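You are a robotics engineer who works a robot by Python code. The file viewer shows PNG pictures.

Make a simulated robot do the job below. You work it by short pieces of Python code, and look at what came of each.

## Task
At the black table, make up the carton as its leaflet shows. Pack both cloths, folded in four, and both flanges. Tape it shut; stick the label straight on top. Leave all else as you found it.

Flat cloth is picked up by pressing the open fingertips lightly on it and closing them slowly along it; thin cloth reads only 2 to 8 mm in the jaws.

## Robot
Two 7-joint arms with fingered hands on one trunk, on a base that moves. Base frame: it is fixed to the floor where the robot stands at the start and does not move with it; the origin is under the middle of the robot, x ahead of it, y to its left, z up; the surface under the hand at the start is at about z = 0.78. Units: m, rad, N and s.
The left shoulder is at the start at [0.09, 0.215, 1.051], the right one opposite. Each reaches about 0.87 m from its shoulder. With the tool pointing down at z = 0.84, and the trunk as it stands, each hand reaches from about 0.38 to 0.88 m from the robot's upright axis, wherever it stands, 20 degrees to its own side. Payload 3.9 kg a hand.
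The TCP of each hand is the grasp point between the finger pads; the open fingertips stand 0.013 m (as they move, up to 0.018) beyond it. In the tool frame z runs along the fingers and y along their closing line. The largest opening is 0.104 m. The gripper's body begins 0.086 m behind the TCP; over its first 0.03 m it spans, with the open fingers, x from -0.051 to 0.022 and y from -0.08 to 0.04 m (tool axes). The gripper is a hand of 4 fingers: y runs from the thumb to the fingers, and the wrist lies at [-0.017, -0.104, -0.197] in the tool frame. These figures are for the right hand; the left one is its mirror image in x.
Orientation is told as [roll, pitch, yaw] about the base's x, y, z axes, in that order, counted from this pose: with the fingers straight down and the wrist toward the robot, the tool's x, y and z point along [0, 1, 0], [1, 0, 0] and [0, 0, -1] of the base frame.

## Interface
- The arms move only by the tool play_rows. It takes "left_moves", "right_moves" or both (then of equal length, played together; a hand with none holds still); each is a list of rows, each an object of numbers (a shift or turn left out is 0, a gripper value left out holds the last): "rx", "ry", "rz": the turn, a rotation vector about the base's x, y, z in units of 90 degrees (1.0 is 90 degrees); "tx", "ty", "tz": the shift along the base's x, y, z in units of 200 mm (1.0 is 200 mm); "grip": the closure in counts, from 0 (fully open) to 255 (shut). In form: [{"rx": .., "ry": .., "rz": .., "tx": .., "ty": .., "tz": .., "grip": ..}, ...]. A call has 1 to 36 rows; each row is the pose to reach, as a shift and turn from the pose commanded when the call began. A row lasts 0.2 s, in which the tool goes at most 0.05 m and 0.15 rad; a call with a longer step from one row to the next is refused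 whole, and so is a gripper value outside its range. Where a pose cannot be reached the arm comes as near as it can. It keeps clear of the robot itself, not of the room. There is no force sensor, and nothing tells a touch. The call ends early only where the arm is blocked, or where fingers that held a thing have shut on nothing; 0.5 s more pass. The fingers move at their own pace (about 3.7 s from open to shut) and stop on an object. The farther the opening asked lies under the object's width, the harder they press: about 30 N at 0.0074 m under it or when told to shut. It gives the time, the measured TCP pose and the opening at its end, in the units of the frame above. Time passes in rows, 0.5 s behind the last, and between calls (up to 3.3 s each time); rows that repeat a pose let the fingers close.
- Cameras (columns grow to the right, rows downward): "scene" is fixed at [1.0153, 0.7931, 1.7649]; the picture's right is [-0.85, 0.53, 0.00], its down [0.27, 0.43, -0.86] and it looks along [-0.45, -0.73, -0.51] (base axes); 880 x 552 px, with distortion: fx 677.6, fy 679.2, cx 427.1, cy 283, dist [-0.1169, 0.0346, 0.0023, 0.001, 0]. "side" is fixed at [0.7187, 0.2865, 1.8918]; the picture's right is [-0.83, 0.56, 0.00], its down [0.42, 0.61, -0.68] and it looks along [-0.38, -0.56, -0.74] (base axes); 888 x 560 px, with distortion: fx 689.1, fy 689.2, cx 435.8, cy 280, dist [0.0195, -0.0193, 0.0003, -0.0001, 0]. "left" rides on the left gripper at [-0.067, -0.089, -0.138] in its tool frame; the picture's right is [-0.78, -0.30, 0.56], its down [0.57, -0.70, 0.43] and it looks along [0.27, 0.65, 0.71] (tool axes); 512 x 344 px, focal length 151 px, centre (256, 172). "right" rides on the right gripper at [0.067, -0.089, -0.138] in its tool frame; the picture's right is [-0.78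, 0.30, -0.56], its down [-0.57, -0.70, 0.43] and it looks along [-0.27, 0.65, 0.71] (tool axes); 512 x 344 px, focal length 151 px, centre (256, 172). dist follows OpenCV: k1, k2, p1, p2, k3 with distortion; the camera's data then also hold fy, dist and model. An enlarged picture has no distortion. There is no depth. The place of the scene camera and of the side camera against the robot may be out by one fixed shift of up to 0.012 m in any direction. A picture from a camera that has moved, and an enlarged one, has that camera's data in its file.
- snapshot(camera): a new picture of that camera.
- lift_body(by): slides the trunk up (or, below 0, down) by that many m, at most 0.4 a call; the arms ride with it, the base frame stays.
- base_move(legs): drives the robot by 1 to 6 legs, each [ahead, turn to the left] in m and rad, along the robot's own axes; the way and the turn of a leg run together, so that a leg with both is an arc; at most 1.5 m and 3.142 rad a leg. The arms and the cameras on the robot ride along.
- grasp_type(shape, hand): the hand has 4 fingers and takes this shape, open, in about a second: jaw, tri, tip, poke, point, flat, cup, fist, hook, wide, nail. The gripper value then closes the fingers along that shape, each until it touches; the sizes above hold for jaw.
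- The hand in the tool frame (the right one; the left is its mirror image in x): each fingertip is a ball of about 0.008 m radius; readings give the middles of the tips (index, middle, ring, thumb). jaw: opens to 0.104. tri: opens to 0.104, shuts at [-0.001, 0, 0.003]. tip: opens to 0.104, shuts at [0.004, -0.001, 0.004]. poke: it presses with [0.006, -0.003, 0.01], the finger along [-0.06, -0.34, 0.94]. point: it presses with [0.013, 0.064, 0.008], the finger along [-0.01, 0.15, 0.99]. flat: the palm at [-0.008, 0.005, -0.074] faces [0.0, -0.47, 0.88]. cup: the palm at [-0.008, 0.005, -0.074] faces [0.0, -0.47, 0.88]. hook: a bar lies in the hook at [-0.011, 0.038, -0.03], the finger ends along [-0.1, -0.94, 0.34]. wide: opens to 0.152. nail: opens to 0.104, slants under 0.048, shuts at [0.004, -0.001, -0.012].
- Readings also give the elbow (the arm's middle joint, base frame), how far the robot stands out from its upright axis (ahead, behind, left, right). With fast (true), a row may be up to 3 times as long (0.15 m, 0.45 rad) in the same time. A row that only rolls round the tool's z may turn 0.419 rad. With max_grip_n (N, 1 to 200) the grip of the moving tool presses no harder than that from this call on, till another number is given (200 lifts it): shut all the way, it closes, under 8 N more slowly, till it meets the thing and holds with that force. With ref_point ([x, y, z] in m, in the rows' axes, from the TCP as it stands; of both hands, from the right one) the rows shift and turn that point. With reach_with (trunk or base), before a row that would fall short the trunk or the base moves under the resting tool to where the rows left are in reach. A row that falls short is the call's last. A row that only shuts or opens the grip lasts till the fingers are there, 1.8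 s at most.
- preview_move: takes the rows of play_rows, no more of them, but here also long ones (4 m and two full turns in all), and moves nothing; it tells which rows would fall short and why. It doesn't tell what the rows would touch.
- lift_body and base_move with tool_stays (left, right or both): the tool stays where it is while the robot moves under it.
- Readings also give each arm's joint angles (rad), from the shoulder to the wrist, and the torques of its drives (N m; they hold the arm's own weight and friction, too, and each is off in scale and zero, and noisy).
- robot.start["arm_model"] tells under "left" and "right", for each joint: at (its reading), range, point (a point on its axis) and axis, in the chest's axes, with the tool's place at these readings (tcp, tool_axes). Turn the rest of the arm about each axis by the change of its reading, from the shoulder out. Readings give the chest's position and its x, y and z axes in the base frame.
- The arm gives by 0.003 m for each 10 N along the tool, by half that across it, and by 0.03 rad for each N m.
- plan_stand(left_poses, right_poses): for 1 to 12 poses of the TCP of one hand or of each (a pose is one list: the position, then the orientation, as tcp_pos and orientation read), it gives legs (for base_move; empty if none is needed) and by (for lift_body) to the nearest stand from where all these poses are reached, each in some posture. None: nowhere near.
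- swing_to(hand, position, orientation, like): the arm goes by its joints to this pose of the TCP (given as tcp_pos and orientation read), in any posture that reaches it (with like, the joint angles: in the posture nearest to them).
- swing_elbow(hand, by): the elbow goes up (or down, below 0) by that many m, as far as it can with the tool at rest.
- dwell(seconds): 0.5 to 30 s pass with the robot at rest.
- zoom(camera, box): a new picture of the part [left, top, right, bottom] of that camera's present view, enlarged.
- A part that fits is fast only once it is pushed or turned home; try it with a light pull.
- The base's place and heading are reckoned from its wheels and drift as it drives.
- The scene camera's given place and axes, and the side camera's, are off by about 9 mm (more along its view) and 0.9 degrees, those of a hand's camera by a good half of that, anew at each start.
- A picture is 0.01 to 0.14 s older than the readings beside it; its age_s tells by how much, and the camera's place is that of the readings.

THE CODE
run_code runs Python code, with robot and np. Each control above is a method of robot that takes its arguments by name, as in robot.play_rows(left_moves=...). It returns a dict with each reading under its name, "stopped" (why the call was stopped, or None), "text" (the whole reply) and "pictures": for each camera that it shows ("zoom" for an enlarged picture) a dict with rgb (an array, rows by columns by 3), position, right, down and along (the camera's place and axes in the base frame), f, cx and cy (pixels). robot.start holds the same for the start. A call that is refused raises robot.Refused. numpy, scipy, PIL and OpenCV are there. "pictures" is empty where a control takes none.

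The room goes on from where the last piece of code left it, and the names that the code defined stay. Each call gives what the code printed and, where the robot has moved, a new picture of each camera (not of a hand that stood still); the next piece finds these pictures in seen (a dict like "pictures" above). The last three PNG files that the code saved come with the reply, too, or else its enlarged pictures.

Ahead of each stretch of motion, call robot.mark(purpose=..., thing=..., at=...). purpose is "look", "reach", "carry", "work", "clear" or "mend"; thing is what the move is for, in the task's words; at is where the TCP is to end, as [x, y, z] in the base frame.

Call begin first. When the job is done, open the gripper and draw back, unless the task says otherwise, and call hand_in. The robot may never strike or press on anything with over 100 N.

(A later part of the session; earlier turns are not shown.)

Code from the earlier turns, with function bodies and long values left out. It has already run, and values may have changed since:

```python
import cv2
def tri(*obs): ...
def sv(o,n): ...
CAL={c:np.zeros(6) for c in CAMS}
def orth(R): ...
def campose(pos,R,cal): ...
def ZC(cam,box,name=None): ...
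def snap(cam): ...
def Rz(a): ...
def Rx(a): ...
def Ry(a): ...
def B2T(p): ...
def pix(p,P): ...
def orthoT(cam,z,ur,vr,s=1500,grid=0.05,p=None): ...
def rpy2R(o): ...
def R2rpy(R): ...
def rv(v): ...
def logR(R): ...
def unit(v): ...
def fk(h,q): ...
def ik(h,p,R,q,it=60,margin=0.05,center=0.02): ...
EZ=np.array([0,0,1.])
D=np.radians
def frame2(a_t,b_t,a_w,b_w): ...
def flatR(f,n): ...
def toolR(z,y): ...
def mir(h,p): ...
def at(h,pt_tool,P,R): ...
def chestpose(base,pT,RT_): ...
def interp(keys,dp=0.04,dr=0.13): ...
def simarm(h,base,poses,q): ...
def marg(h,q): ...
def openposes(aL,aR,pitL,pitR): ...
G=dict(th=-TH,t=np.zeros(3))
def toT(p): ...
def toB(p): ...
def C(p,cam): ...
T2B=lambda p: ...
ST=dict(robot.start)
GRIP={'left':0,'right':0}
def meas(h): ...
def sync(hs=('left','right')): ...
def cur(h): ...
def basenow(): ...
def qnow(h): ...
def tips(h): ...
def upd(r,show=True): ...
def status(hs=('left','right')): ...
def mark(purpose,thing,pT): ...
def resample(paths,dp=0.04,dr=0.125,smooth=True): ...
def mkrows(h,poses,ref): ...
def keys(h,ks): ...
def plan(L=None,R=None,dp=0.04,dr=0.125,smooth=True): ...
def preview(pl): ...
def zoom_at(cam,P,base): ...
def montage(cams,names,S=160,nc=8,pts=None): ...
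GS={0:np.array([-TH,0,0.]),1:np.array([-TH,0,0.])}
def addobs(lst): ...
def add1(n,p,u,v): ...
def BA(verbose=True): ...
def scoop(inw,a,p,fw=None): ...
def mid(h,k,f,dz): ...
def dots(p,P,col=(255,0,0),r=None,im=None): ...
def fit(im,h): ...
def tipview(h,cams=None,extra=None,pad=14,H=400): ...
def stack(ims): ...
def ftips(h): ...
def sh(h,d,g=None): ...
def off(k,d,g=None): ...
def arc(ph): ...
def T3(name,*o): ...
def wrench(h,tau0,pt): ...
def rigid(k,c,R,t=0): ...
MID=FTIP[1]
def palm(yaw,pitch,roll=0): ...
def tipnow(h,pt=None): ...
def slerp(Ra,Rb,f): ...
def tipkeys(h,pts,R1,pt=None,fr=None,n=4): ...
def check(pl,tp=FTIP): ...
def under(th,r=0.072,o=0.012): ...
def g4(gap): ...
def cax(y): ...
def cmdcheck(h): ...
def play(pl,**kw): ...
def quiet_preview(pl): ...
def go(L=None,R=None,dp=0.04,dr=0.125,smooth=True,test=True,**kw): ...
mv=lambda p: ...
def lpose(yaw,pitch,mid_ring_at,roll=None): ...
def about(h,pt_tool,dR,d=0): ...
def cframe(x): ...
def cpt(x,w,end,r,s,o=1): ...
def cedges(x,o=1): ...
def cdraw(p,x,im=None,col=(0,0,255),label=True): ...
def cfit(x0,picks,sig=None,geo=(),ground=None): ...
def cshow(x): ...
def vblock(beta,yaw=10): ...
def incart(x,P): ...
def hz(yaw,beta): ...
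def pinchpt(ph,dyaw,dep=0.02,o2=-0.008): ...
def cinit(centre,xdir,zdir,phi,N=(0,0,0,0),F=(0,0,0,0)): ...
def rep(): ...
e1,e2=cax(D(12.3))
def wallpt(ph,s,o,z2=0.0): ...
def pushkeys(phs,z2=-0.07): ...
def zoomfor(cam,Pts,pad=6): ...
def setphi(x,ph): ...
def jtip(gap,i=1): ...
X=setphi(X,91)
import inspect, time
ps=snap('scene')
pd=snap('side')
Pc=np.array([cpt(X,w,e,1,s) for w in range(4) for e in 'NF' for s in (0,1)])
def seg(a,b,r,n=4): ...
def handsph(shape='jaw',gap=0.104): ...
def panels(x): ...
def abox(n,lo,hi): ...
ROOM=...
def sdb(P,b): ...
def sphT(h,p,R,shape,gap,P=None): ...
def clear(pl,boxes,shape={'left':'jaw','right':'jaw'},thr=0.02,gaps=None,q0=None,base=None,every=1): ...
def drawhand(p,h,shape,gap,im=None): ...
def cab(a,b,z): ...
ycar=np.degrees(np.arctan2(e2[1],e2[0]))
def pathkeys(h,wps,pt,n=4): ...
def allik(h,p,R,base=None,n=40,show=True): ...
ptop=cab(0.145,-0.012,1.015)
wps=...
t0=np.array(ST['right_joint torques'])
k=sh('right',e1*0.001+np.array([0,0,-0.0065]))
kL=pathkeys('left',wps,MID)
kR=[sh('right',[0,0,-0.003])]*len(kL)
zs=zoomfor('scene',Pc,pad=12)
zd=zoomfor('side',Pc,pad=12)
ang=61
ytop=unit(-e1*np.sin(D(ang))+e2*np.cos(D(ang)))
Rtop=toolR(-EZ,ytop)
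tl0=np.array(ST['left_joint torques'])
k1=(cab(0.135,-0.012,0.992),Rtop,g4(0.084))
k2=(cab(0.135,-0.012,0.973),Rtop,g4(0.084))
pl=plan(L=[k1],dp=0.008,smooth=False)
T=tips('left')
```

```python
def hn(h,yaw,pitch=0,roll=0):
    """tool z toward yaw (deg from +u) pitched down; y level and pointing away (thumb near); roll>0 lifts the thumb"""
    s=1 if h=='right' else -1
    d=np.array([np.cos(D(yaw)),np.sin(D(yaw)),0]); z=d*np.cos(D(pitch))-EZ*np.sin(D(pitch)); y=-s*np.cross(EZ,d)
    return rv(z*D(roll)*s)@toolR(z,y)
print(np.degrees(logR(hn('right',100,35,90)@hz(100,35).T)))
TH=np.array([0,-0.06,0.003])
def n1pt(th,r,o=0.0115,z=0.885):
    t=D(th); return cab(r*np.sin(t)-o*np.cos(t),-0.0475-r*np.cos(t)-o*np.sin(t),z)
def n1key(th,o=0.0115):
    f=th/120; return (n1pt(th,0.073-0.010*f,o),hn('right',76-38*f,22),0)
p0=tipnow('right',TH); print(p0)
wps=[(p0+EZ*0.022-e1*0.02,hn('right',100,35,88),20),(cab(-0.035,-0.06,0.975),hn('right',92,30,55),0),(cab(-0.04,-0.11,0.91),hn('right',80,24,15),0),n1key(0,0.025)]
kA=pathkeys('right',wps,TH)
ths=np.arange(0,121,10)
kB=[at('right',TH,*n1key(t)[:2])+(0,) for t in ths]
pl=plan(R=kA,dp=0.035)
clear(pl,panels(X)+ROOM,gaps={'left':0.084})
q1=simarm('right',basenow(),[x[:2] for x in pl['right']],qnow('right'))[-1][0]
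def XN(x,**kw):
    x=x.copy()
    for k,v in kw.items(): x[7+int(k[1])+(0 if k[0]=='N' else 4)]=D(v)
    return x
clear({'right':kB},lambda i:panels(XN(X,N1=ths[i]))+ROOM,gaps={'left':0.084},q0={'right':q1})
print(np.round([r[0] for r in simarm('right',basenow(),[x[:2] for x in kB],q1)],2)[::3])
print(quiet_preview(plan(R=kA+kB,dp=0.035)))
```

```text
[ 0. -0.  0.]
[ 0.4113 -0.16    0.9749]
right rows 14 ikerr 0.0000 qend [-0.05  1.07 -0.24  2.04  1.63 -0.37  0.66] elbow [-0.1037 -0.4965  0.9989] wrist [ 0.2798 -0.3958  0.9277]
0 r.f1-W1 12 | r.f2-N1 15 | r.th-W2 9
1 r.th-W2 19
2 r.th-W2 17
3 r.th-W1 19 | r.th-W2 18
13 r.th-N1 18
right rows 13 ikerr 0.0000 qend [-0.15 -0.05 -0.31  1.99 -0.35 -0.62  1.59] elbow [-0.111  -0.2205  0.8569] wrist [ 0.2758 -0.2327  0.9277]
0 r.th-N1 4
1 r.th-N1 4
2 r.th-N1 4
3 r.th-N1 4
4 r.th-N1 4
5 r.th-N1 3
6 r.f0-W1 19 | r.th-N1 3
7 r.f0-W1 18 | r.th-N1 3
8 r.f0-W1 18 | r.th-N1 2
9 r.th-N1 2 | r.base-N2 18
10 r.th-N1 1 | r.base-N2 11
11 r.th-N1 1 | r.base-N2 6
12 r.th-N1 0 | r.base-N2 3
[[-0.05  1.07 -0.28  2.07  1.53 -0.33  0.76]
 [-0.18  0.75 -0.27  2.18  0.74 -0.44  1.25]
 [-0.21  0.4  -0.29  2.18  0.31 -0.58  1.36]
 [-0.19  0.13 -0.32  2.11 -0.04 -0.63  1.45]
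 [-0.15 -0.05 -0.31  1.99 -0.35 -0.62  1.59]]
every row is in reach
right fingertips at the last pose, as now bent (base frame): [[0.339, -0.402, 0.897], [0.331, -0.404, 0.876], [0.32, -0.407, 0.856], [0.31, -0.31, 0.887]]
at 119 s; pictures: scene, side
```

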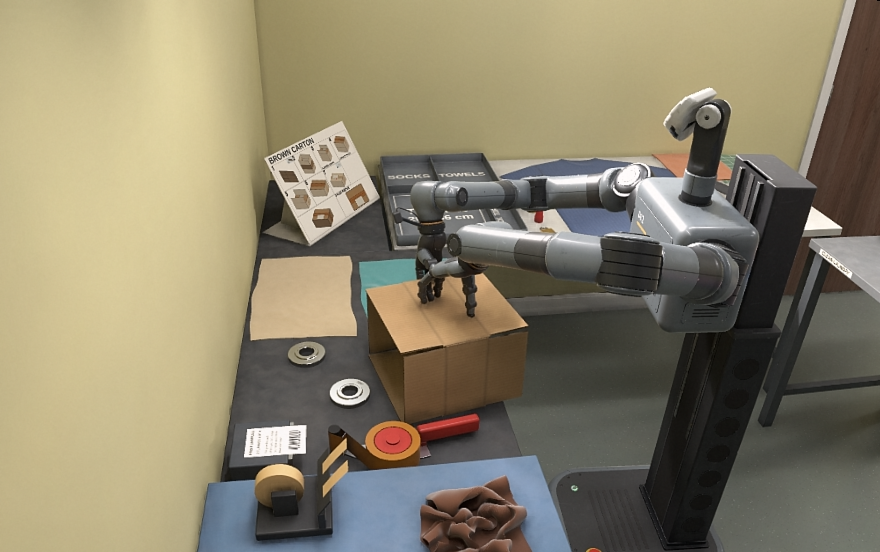

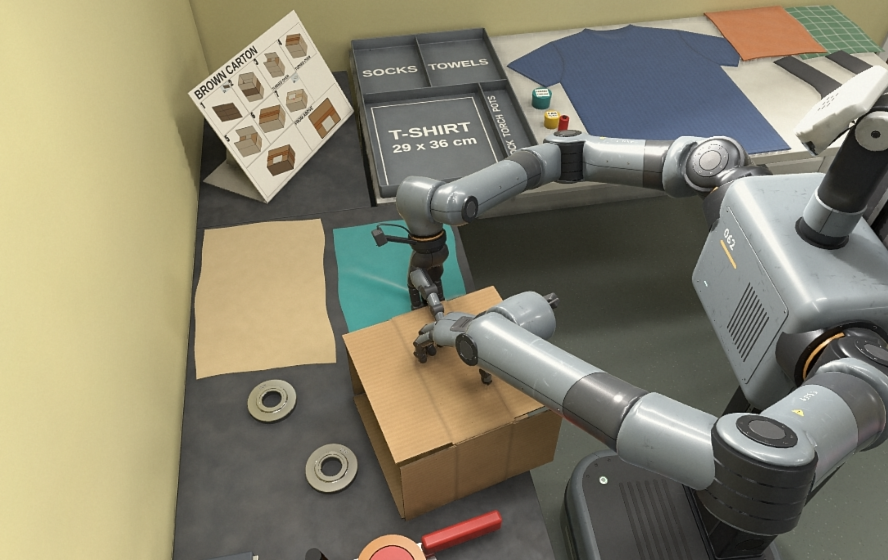

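```python
def n1key(th,o=0.0115):
    f=th/120; return (n1pt(th,0.073-0.010*f,o,0.87),hn('right',76-38*f,16),0)
wps=[(p0+EZ*0.022-e1*0.02,hn('right',100,35,88),0),(cab(-0.035,-0.06,0.972),hn('right',92,29,55),0),(cab(-0.04,-0.11,0.90),hn('right',80,20,15),0),n1key(0,0.022)]
kA=pathkeys('right',wps,TH)
kB=[at('right',TH,*n1key(t)[:2])+(0,) for t in ths]
pl=plan(R=kA,dp=0.035)
q1=simarm('right',basenow(),[x[:2] for x in pl['right']],qnow('right'))[-1][0]
clear({'right':kB},lambda i:panels(XN(X,N1=ths[i]))+ROOM,gaps={'left':0.084},q0={'right':q1},every=3)
mark('reach','carton: near short flap',kA[-1][0])
go(R=kA,L=[sh('left',[0,0,-0.004])]*len(kA),dp=0.035)
status(); tr0=np.array(ST['right_joint torques']); print('left force',wrench('left',tl0,tips('left').mean(0)))
def look2(x,hs=('left','right'),P=None,H=550,name='b.png',pad=12):
    P=np.array([cpt(x,w,e,1,s) for w in range(4) for e in 'NF' for s in (0,1)]+[cpt(x,w,e,0,0) for w in range(4) for e in 'NF']) if P is None else P
    global zs,zd
    zs=zoomfor('scene',P,pad=pad); zd=zoomfor('side',P,pad=pad)
    T=np.vstack([tips(h) for h in hs]) if hs else np.zeros((0,3))
    sv(np.hstack([fit(dots(z,T,r=0.008,im=cdraw(z,x)) if len(T) else cdraw(z,x),H) for z in (zs,zd)]),name)
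look2(X)
```

```text
right rows 13 ikerr 0.0000 qend [-0.21 -0.2  -0.24  1.95 -0.23 -0.44  1.39] elbow [-0.1195 -0.1785  0.8642] wrist [ 0.2729 -0.2349  0.8968]
0 r.th-N1 4
3 r.th-N1 4
6 r.f0-W1 20 | r.th-N1 3
9 r.th-N1 2 | r.cam-N2 13
12 r.th-N1 0 | r.cam-N2 -13
t 123.3 base [-0.147 -0.018 -0.093  1.146]
left tcp [ 0.3996 -0.0771  0.9813] err [ 0.4 -4.3 12.3] mm [-1.1 -1.2 -0. ] gap 0.0843 q [ 1.86  1.03 -1.79  1.74 -1.4   0.61 -2.83] tau [6.89, 0.13, -1.26, 1.14, -0.78, 2.2, -0.52]
right tcp [ 0.383  -0.2652  0.8727] err [-1.2  1.5  1.9] mm [-0.  -0.3  0.1] gap 0.1039 q [-0.1   0.81 -0.11  1.97  1.7  -0.53  0.47] tau [9.06, 6.79, 8.09, 6.1, -0.11, 0.69, -0.04]
left force [  3.2643  -0.3898 -20.3475]
Traceback (most recent call last):
  File "code67", line 3, in zoomfor
    b=snap(cam); u,v=pix(b,np.atleast_2d(np.asarray(Pts,float))); h,w=np.asarray(b['rgb']).shape[:2]
  File "code11", line 7, in snap
    def snap(cam): return C(robot.snapshot(camera=cam)['pictures'][cam],cam)
                          ~^^^^^^^^^^^^^^^^^^^^^^^^^^^^^^^^^^^^^^^^^^^^^^^^^
  File "code14", line 11, in C
    if cam in('scene','side'): pos=Rz(-TH)@pos; R=Rz(-TH)@R
                                   ~~^^^^^
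  File "code11", line 9, in Rz
    def Rz(a): return Rot.from_rotvec([0,0,a]).as_matrix()
                      ~~~~~~~~~~~~~~~^^^^^^^^^
ValueError: setting an array element with a sequence. The requested array has an inhomogeneous shape after 1 dimensions. The detected shape was (3,) + inhomogeneous part.
at 123 s; pictures: scene, right, side
```

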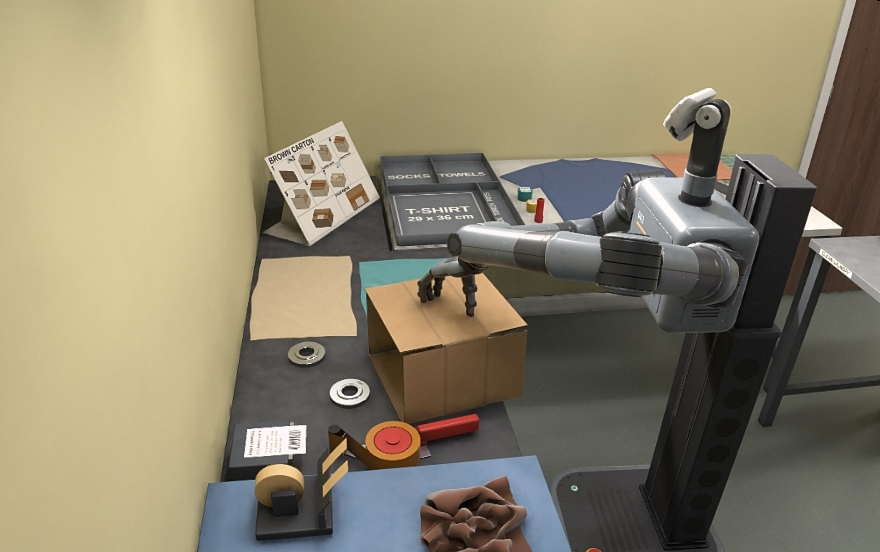

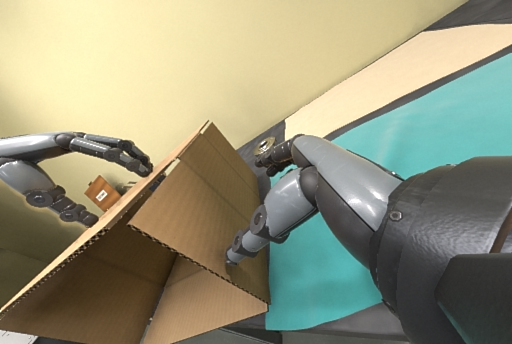

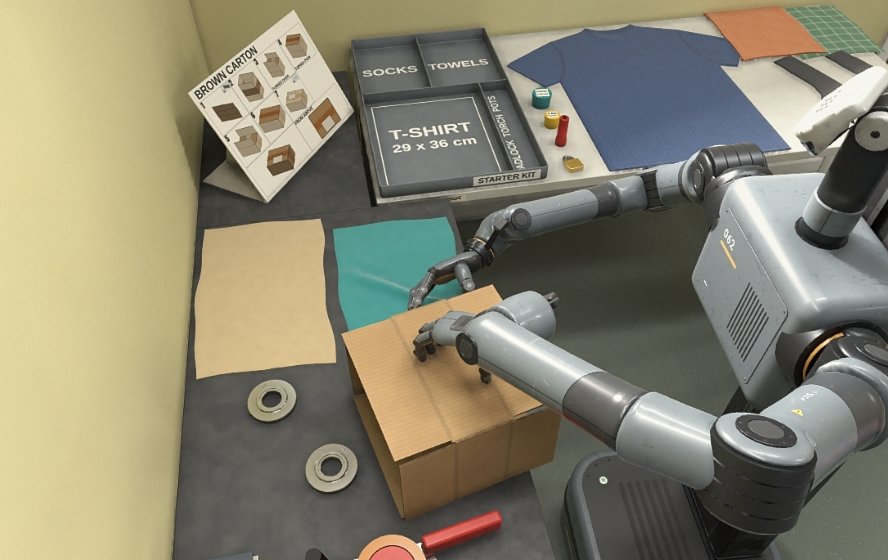

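```python
THB=np.array([0,-0.06,0.003])
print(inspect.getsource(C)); 
import types
users=[n for n,f in globals().items() if isinstance(f,types.FunctionType) and 'TH' in f.__code__.co_names]; print(users)
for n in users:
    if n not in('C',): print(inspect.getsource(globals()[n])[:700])
print(G,GS if 'GS' in globals() else None)
print(ps['position'],ps['raw']['position'] if isinstance(ps['raw'],dict) else type(ps['raw']))
```

```text
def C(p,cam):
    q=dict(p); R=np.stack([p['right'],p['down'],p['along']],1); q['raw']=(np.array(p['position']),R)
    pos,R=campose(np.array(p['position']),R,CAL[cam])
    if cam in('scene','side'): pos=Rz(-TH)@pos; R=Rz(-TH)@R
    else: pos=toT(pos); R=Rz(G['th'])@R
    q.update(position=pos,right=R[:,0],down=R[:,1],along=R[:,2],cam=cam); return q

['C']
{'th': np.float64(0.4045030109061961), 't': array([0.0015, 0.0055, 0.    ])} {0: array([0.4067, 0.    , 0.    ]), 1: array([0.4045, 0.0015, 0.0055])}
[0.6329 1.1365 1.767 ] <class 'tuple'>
at 123 s; pictures: none, as the robot has not moved
```

```python
pos,R_=campose(ps['raw'][0],ps['raw'][1],CAL['scene'])
TH=float(np.arctan2(pos[1],pos[0])-np.arctan2(ps['position'][1],ps['position'][0])); print(TH,np.degrees(TH))
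print(snap('scene')['position']-ps['position'], snap('side')['along']-pd['along'])
PROTECT=set(globals().keys())
look2(X)
pr_=snap('right'); im=dots(pr_,tips('right'),r=0.008,im=cdraw(pr_,X)); sv(cv2.resize(im,None,fx=2,fy=2,interpolation=cv2.INTER_CUBIC),'r.png')
```

```text
-0.4066617157146787 -23.299999999999994
[0. 0. 0.] [-0. -0. -0.]
at 123 s; pictures: b.png, r.png
```

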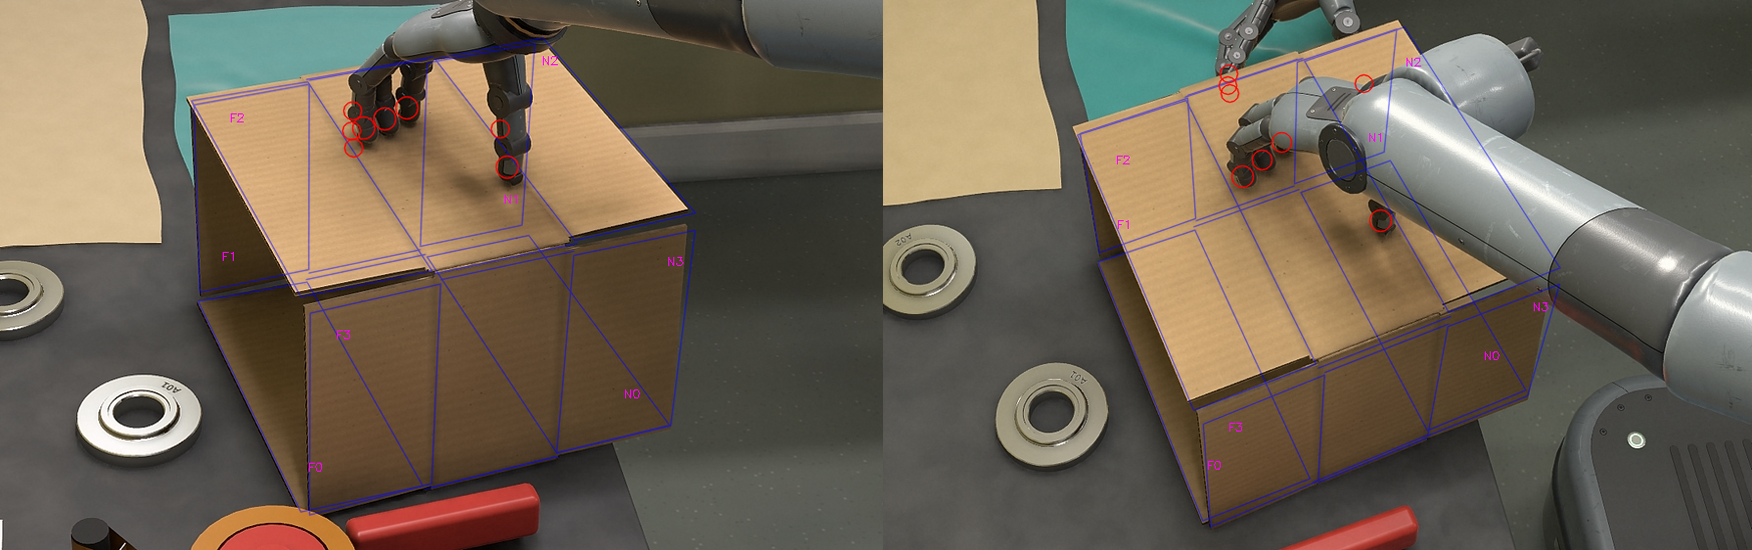

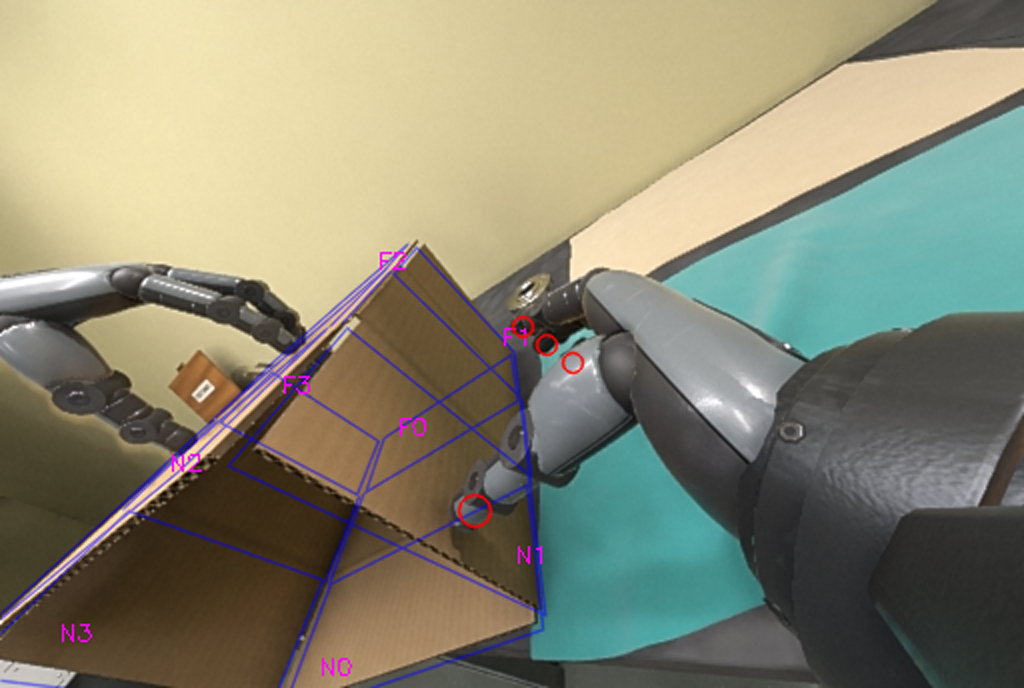

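```python
X=setphi(X,D(90)) if 'setphi' in globals() and False else X
best=[]
for z in (0.85,0.865,0.88,0.895):
  for pit in (0,8,16,24,32):
    for roll in (-20,0,15,30):
      for ye in (38,45):
        m=1;mn=''
        for th in (60,90,120):
            f=th/120; R=hn('right',76-(76-ye)*f,pit,roll*f); p,_=at('right',THB,n1pt(th,0.073-0.01*f,0.0115,z),R)
            C_,r,N=sphT('right',p,R,'jaw',0.104); N=np.array(N)
            for b in panels(XN(X,N1=th))+ROOM[:1]:
                d=sdb(C_,b)-r
                if b[0]=='N1': d=np.where(N=='th',d+0.02,d)
                if b[0]=='table': d=d-0.008
                if d.min()<m: m=d.min(); mn=N[d.argmin()]+b[0]
        best.append((round(m,4),z,pit,roll,ye,mn))
print(sorted(best,reverse=True)[:12])
```

```text
[(np.float64(0.0205), 0.865, 0, 0, 38, 'thN1'), (np.float64(0.0179), 0.895, 0, -20, 38, 'f0W1'), (np.float64(0.0176), 0.88, 0, -20, 38, 'f0W1'), (np.float64(0.0173), 0.865, 0, -20, 38, 'f0W1'), (np.float64(0.0156), 0.85, 8, 0, 38, 'camN2'), (np.float64(0.0154), 0.865, 0, 0, 45, 'f1W1'), (np.float64(0.0139), 0.865, 8, -20, 38, 'f0W1'), (np.float64(0.0138), 0.85, 8, 0, 45, 'camN2'), (np.float64(0.0135), 0.85, 8, -20, 38, 'f0W1'), (np.float64(0.0133), 0.88, 0, 0, 38, 'camN2'), (np.float64(0.0116), 0.895, 0, -20, 45, 'f0W1'), (np.float64(0.0115), 0.88, 8, -20, 38, 'camN2')]
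at 123 s; pictures: none, as the robot has not moved
```

```python
X=setphi(X,90)
def n1key(th,o=0.0115):
    f=th/120; g=min(th/70,1); return (n1pt(th,0.073-0.010*f,o,0.87-0.008*g),hn('right',76-38*f,16-13*g),0)
kB=[at('right',THB,*n1key(t)[:2])+(0,) for t in ths]
clear({'right':kB},lambda i:panels(XN(X,N1=ths[i]))+ROOM,gaps={'left':0.084},every=3)
print(quiet_preview(plan(R=kB,dp=0.02)))
ks=[at('right',THB,*n1key(t)[:2])+(0,) for t in (0,15,30,45)]
mark('work','carton: fold the near short flap in',ks[-1][0])
go(R=ks,L=[sh('left',e1*0.003)]*len(ks),dp=0.015)
status(); print('right force',wrench('right',tr0,tips('right')[3]))
look2(XN(X,N1=45))
def handview(h,x,name='r.png'):
    p=snap(h); im=dots(p,tips(h),r=0.008,im=cdraw(p,x)); sv(cv2.resize(im,None,fx=2,fy=2,interpolation=cv2.INTER_CUBIC),name); return p
pr_=handview('right',XN(X,N1=45))
```

```text
right rows 13 ikerr 0.0000 qend [-0.24 -0.27 -0.17  1.91  0.27 -0.21  0.98] elbow [-0.1238 -0.1603  0.8693] wrist [ 0.2713 -0.2362  0.8533]
0 r.th-N1 2
3 r.th-N1 2
6 r.f0-W1 20 | r.th-N1 2
9 r.th-N1 2
12 r.th-N1 1 | r.cam-N2 19
every row is in reach
right fingertips at the last pose, as now bent (base frame): [[0.338, -0.413, 0.876], [0.338, -0.414, 0.853], [0.333, -0.414, 0.829], [0.305, -0.299, 0.864]]
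t 124.8 base [-0.147 -0.018 -0.093  1.146]
left tcp [ 0.3995 -0.0734  0.9807] err [ 0.9 -3.4 11.7] mm [-1.  -1.4  0.2] gap 0.0875 q [ 1.86  1.04 -1.8   1.74 -1.4   0.61 -2.83] tau [7.41, -1.54, -0.58, 1.83, -0.4, 1.76, -0.39]
right tcp [ 0.3789 -0.216   0.8677] err [-1.4 -0.4  2.4] mm [-0.1 -0.2  0.3] gap 0.1039 q [-0.25  0.51 -0.24  2.1   1.   -0.28  0.92] tau [6.42, 2.11, 3.06, 7.99, -0.52, 0.46, -0.16]
right force [ 5.3866  7.0717 -2.3577]
at 125 s; pictures: scene, right, left, side, b.png, r.png
```

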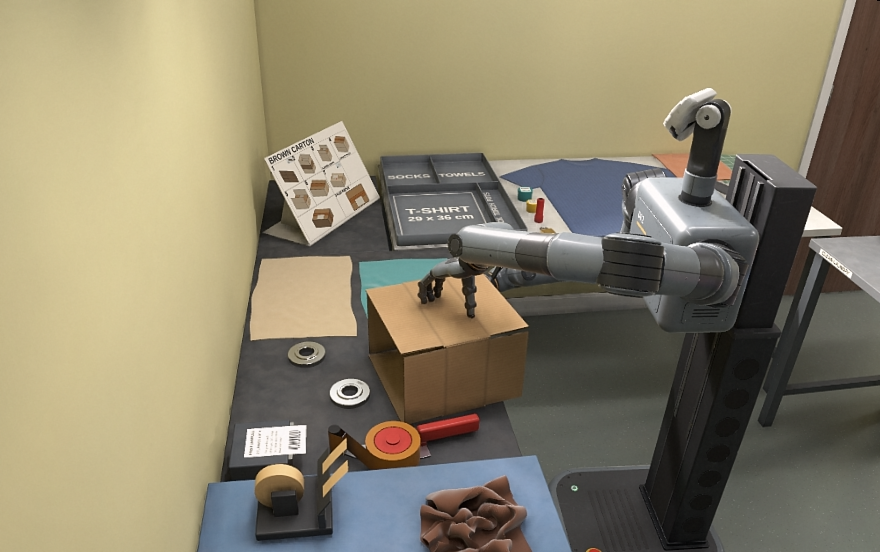

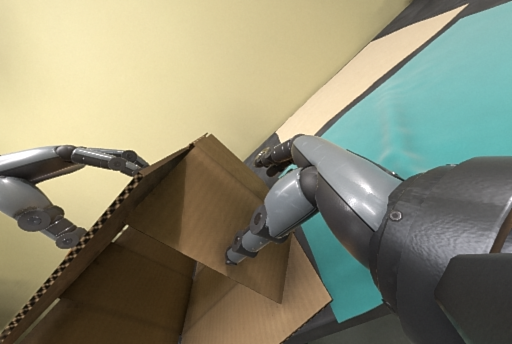

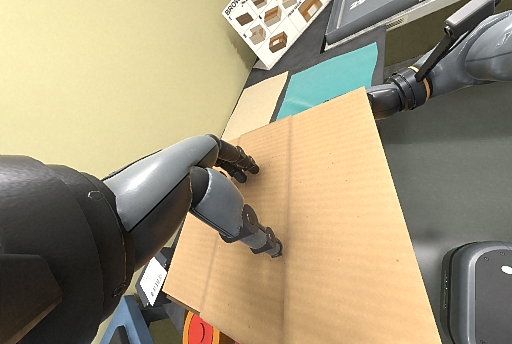

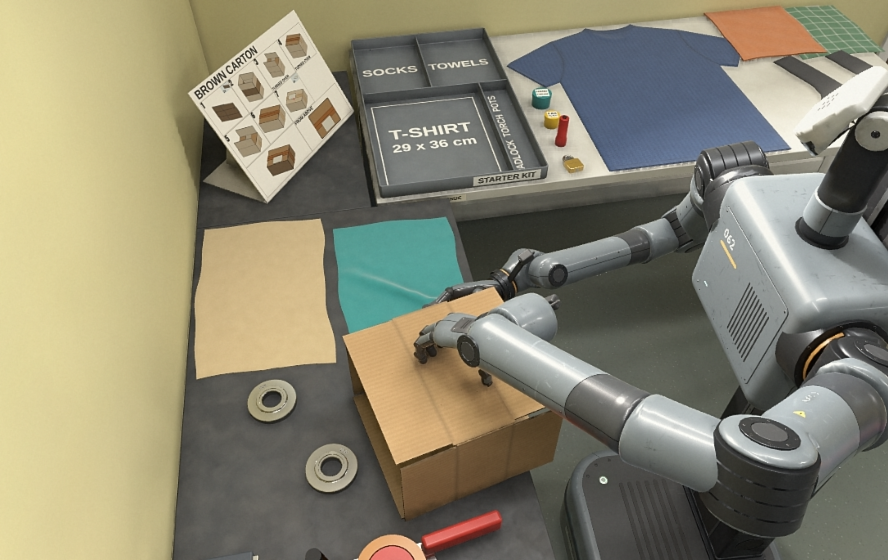

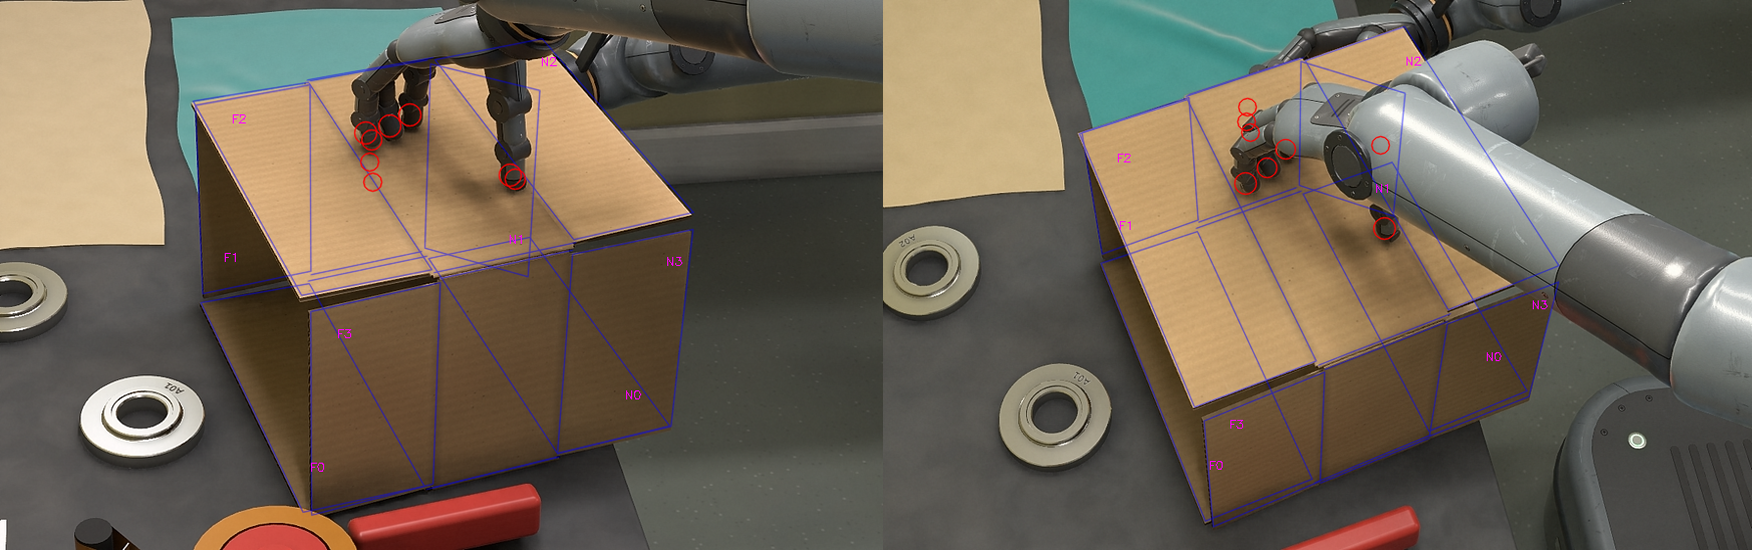

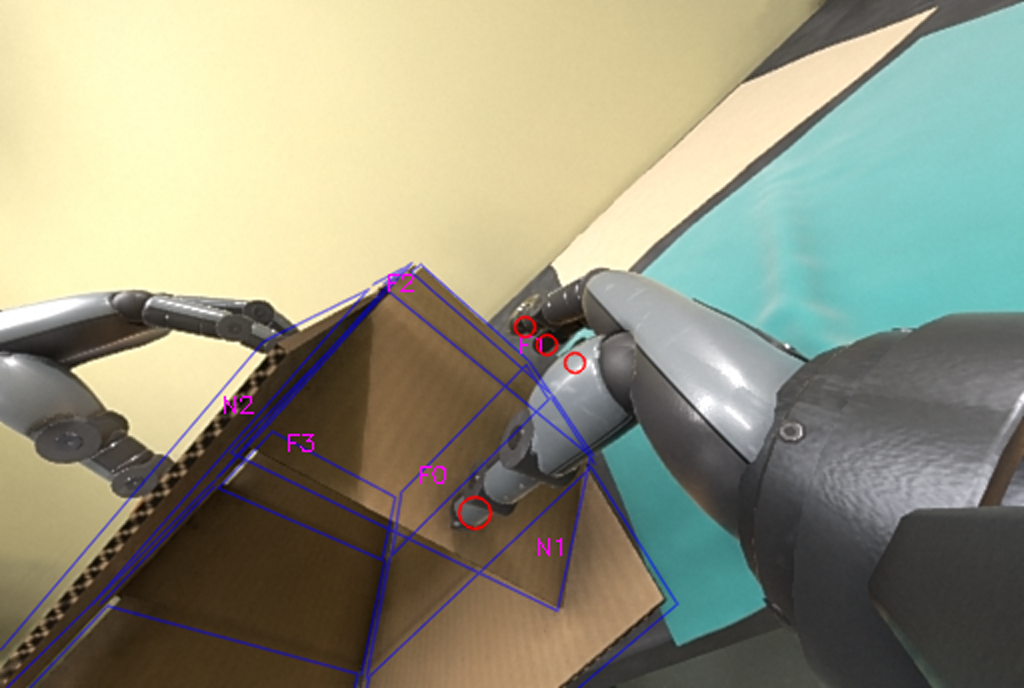

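```python
LOG=[]
def logq(tag):
    LOG.append((tag,{h:(qnow(h).copy(),np.array(ST[h+'_joint torques']),meas(h)[0]-cur(h)[0],np.array(ST[h+'_fingertips'])) for h in ('left','right')}))
logq('N1 45')
ks=[at('right',THB,*n1key(t)[:2])+(0,) for t in (60,75,90,105,120)]
mark('work','carton: fold the near short flap in',ks[-1][0])
go(R=ks,dp=0.015); logq('N1 120')
status(); print(ST['right_fingertips'])
pr_=handview('right',XN(X,N1=120))
```

```text
t 128.0 base [-0.147 -0.018 -0.091  1.146]
left tcp [ 0.3993 -0.074   0.981 ] err [ 0.7 -4.1 12. ] mm [-0.8 -0.9 -0. ] gap 0.0882 q [ 1.85  1.03 -1.79  1.74 -1.39  0.61 -2.84] tau [7.14, -0.41, -1.04, 2.17, -0.72, 2.34, -0.5]
right tcp [ 0.4343 -0.1952  0.8651] err [-1.8  2.7  2.9] mm [ 0.2 -0.5  0.2] gap 0.0966 q [-0.23 -0.14 -0.21  1.73 -0.72 -0.01  2.08] tau [7.26, -3.61, 0.41, 7.67, -0.77, 0.55, -0.13]
[[0.0121, 0.0588, 0.0027], [-0.0104, 0.0603, 0.004], [-0.0348, 0.0595, 0.0009], [0.0003, -0.0599, 0.0009]]
at 129 s; pictures: scene, right, side, r.png
```

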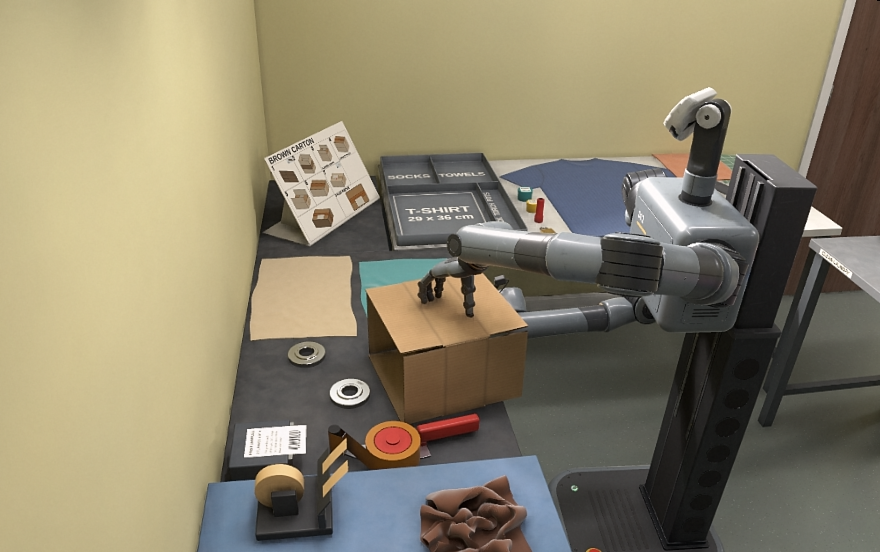

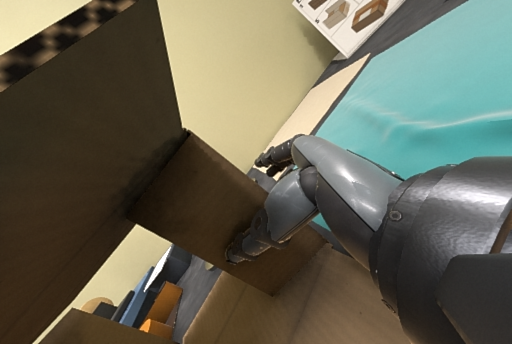

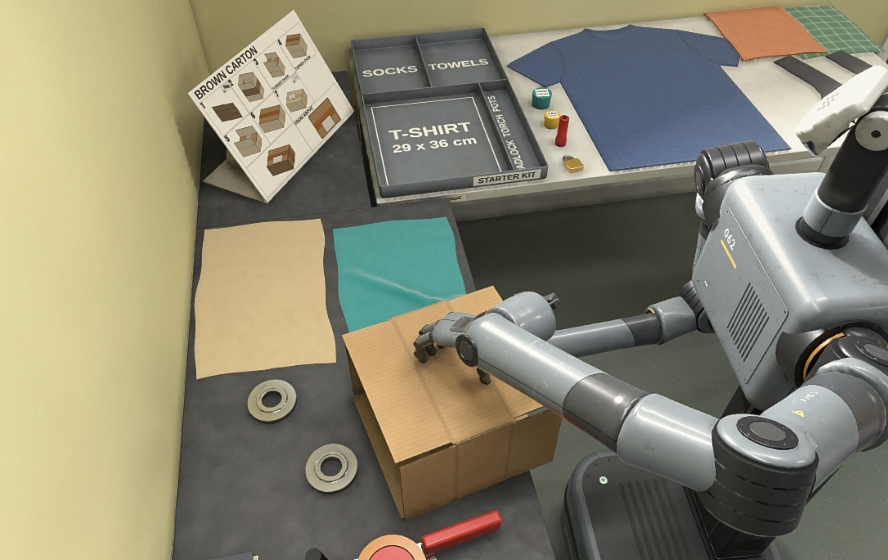

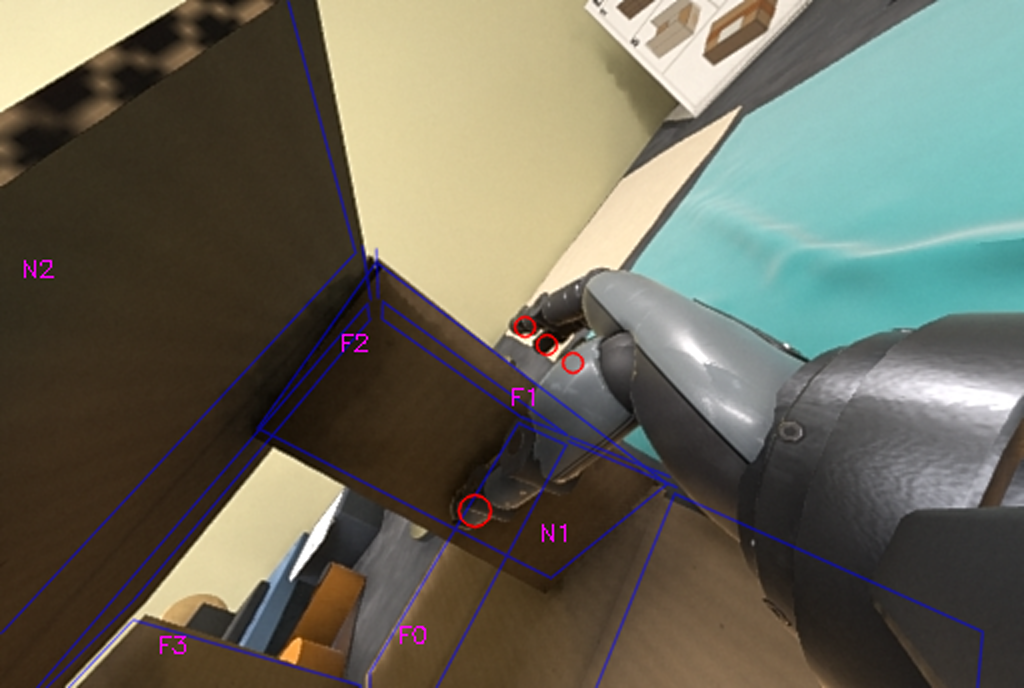

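```python
FM=np.array([-0.011,0.06,0.005])
Rg=hn('right',ycar+90-25,8)
kfin=at('right',FM,cab(-0.024,0.015,0.862),Rg)+(0,)
print(incart(X,kfin[0]+Rg@THB))
ks=[at('right',THB,*n1key(t)[:2])+(0,) for t in (100,80,60)]+[kfin]
pl=plan(R=ks,dp=0.025)
clear(pl,panels(XN(X,N1=100))+ROOM,gaps={'left':0.084},thr=0.012)
mark('reach','carton: right short wall',kfin[0])
go(R=ks,dp=0.025); logq('back')
status()
pr_=handview('right',XN(X,N1=70))
```

```text
[[0.231  0.0892 0.0938]]
right rows 7 ikerr 0.0000 qend [ 0.1   0.95 -0.64  1.73 -0.04  0.32  2.31] elbow [-0.0701 -0.4728  0.9665] wrist [ 0.2968 -0.3467  0.8782]
0 r.th-N1 -9
6 r.f0-W1 12
t 131.7 base [-0.147 -0.018 -0.091  1.146]
left tcp [ 0.3992 -0.0737  0.9811] err [ 0.6 -3.8 12.1] mm [-0.8 -0.9 -0. ] gap 0.0882 q [ 1.85  1.03 -1.79  1.74 -1.39  0.61 -2.84] tau [6.73, 0.24, -1.89, 2.13, -0.83, 1.96, -0.36]
right tcp [ 0.3994 -0.2115  0.8753] err [-0.8  1.1  1.7] mm [-0.2 -0.2  0.1] gap 0.0973 q [ 0.05  0.85 -0.53  1.67 -0.39  0.38  2.57] tau [9.86, 6.09, 8.07, 5.45, -0.06, 0.61, -0.1]
at 132 s; pictures: scene, right, side, r.png
```

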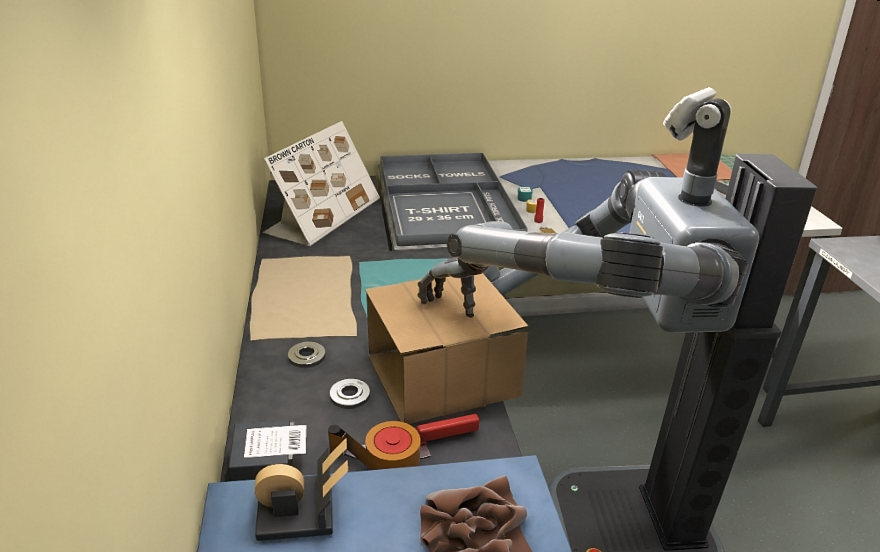

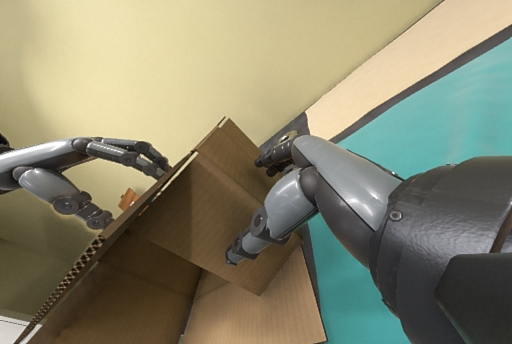

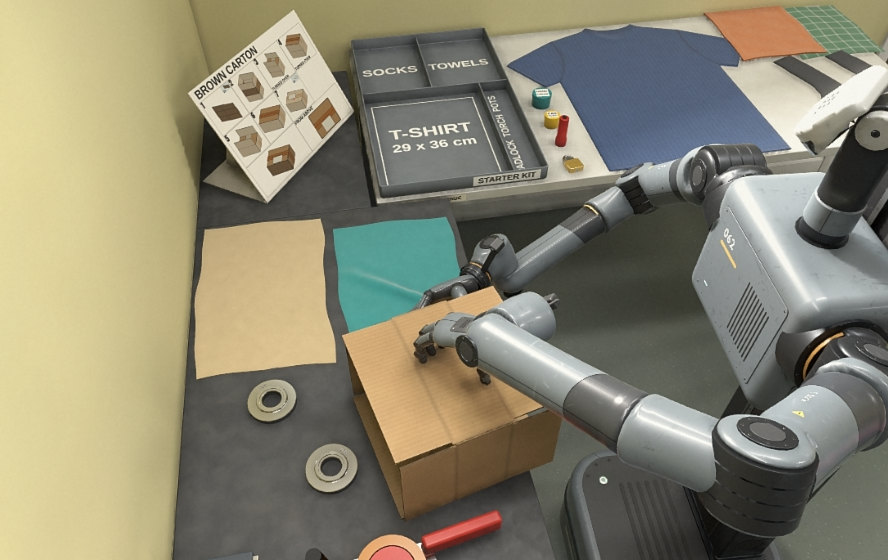

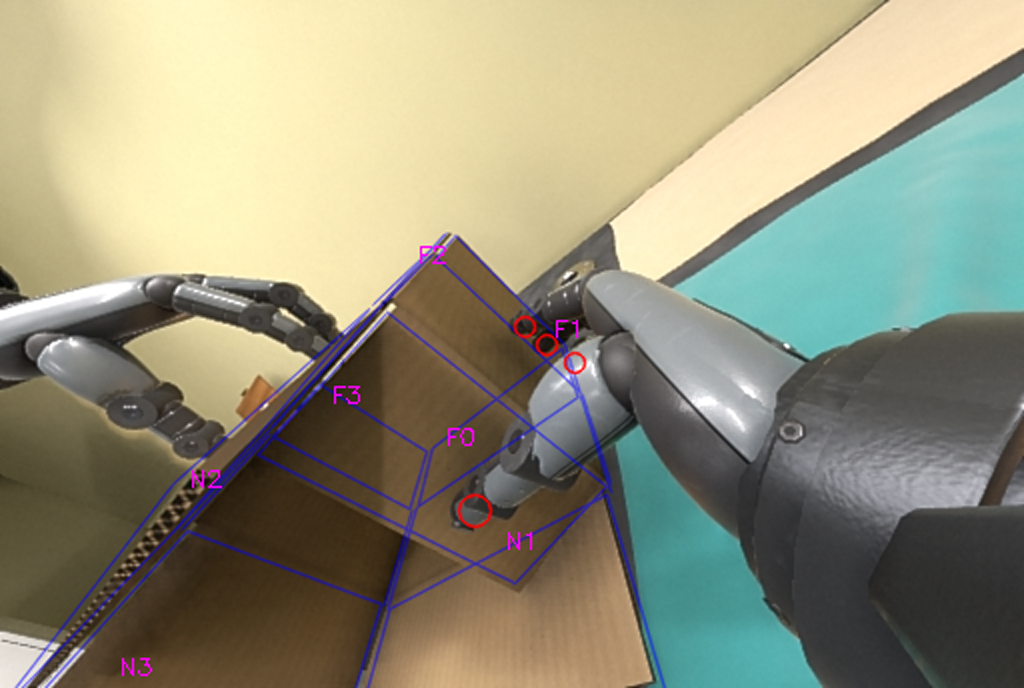

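```python
Pg=np.array([[0.36,0.09,0.78],[0.69,0.09,0.78],[0.69,0.24,0.85],[0.45,0.24,0.85],[0.36,0.15,0.83]])
g1=zoomfor('scene',Pg,pad=4); sv(g1['rgb'],'g1.png')
g2=zoomfor('scene',np.array([[0.57,0.1,0.78],[0.69,0.1,0.78],[0.69,0.2,0.85],[0.57,0.2,0.85]]),pad=4); sv(g2['rgb'],'g2.png')
g3=zoomfor('side',Pg,pad=4); sv(g3['rgb'],'g3.png')
import os; print(sorted(os.listdir('.'))[:200])
```

```text
['.link', '.mark', '.new', '.shown', 'a.png', 'a_hands.png', 'a_scene.png', 'a_side.png', 'b.png', 'b_scene.png', 'b_side.png', 'c.png', 'c_model.png', 'g1.png', 'g2.png', 'g3.png', 'leaf.png', 'leaf2.png', 'leafrect.png', 'now.json', 'pics', 'printed.txt', 'r.png']
at 137 s; pictures: g1.png, g2.png, g3.png
```

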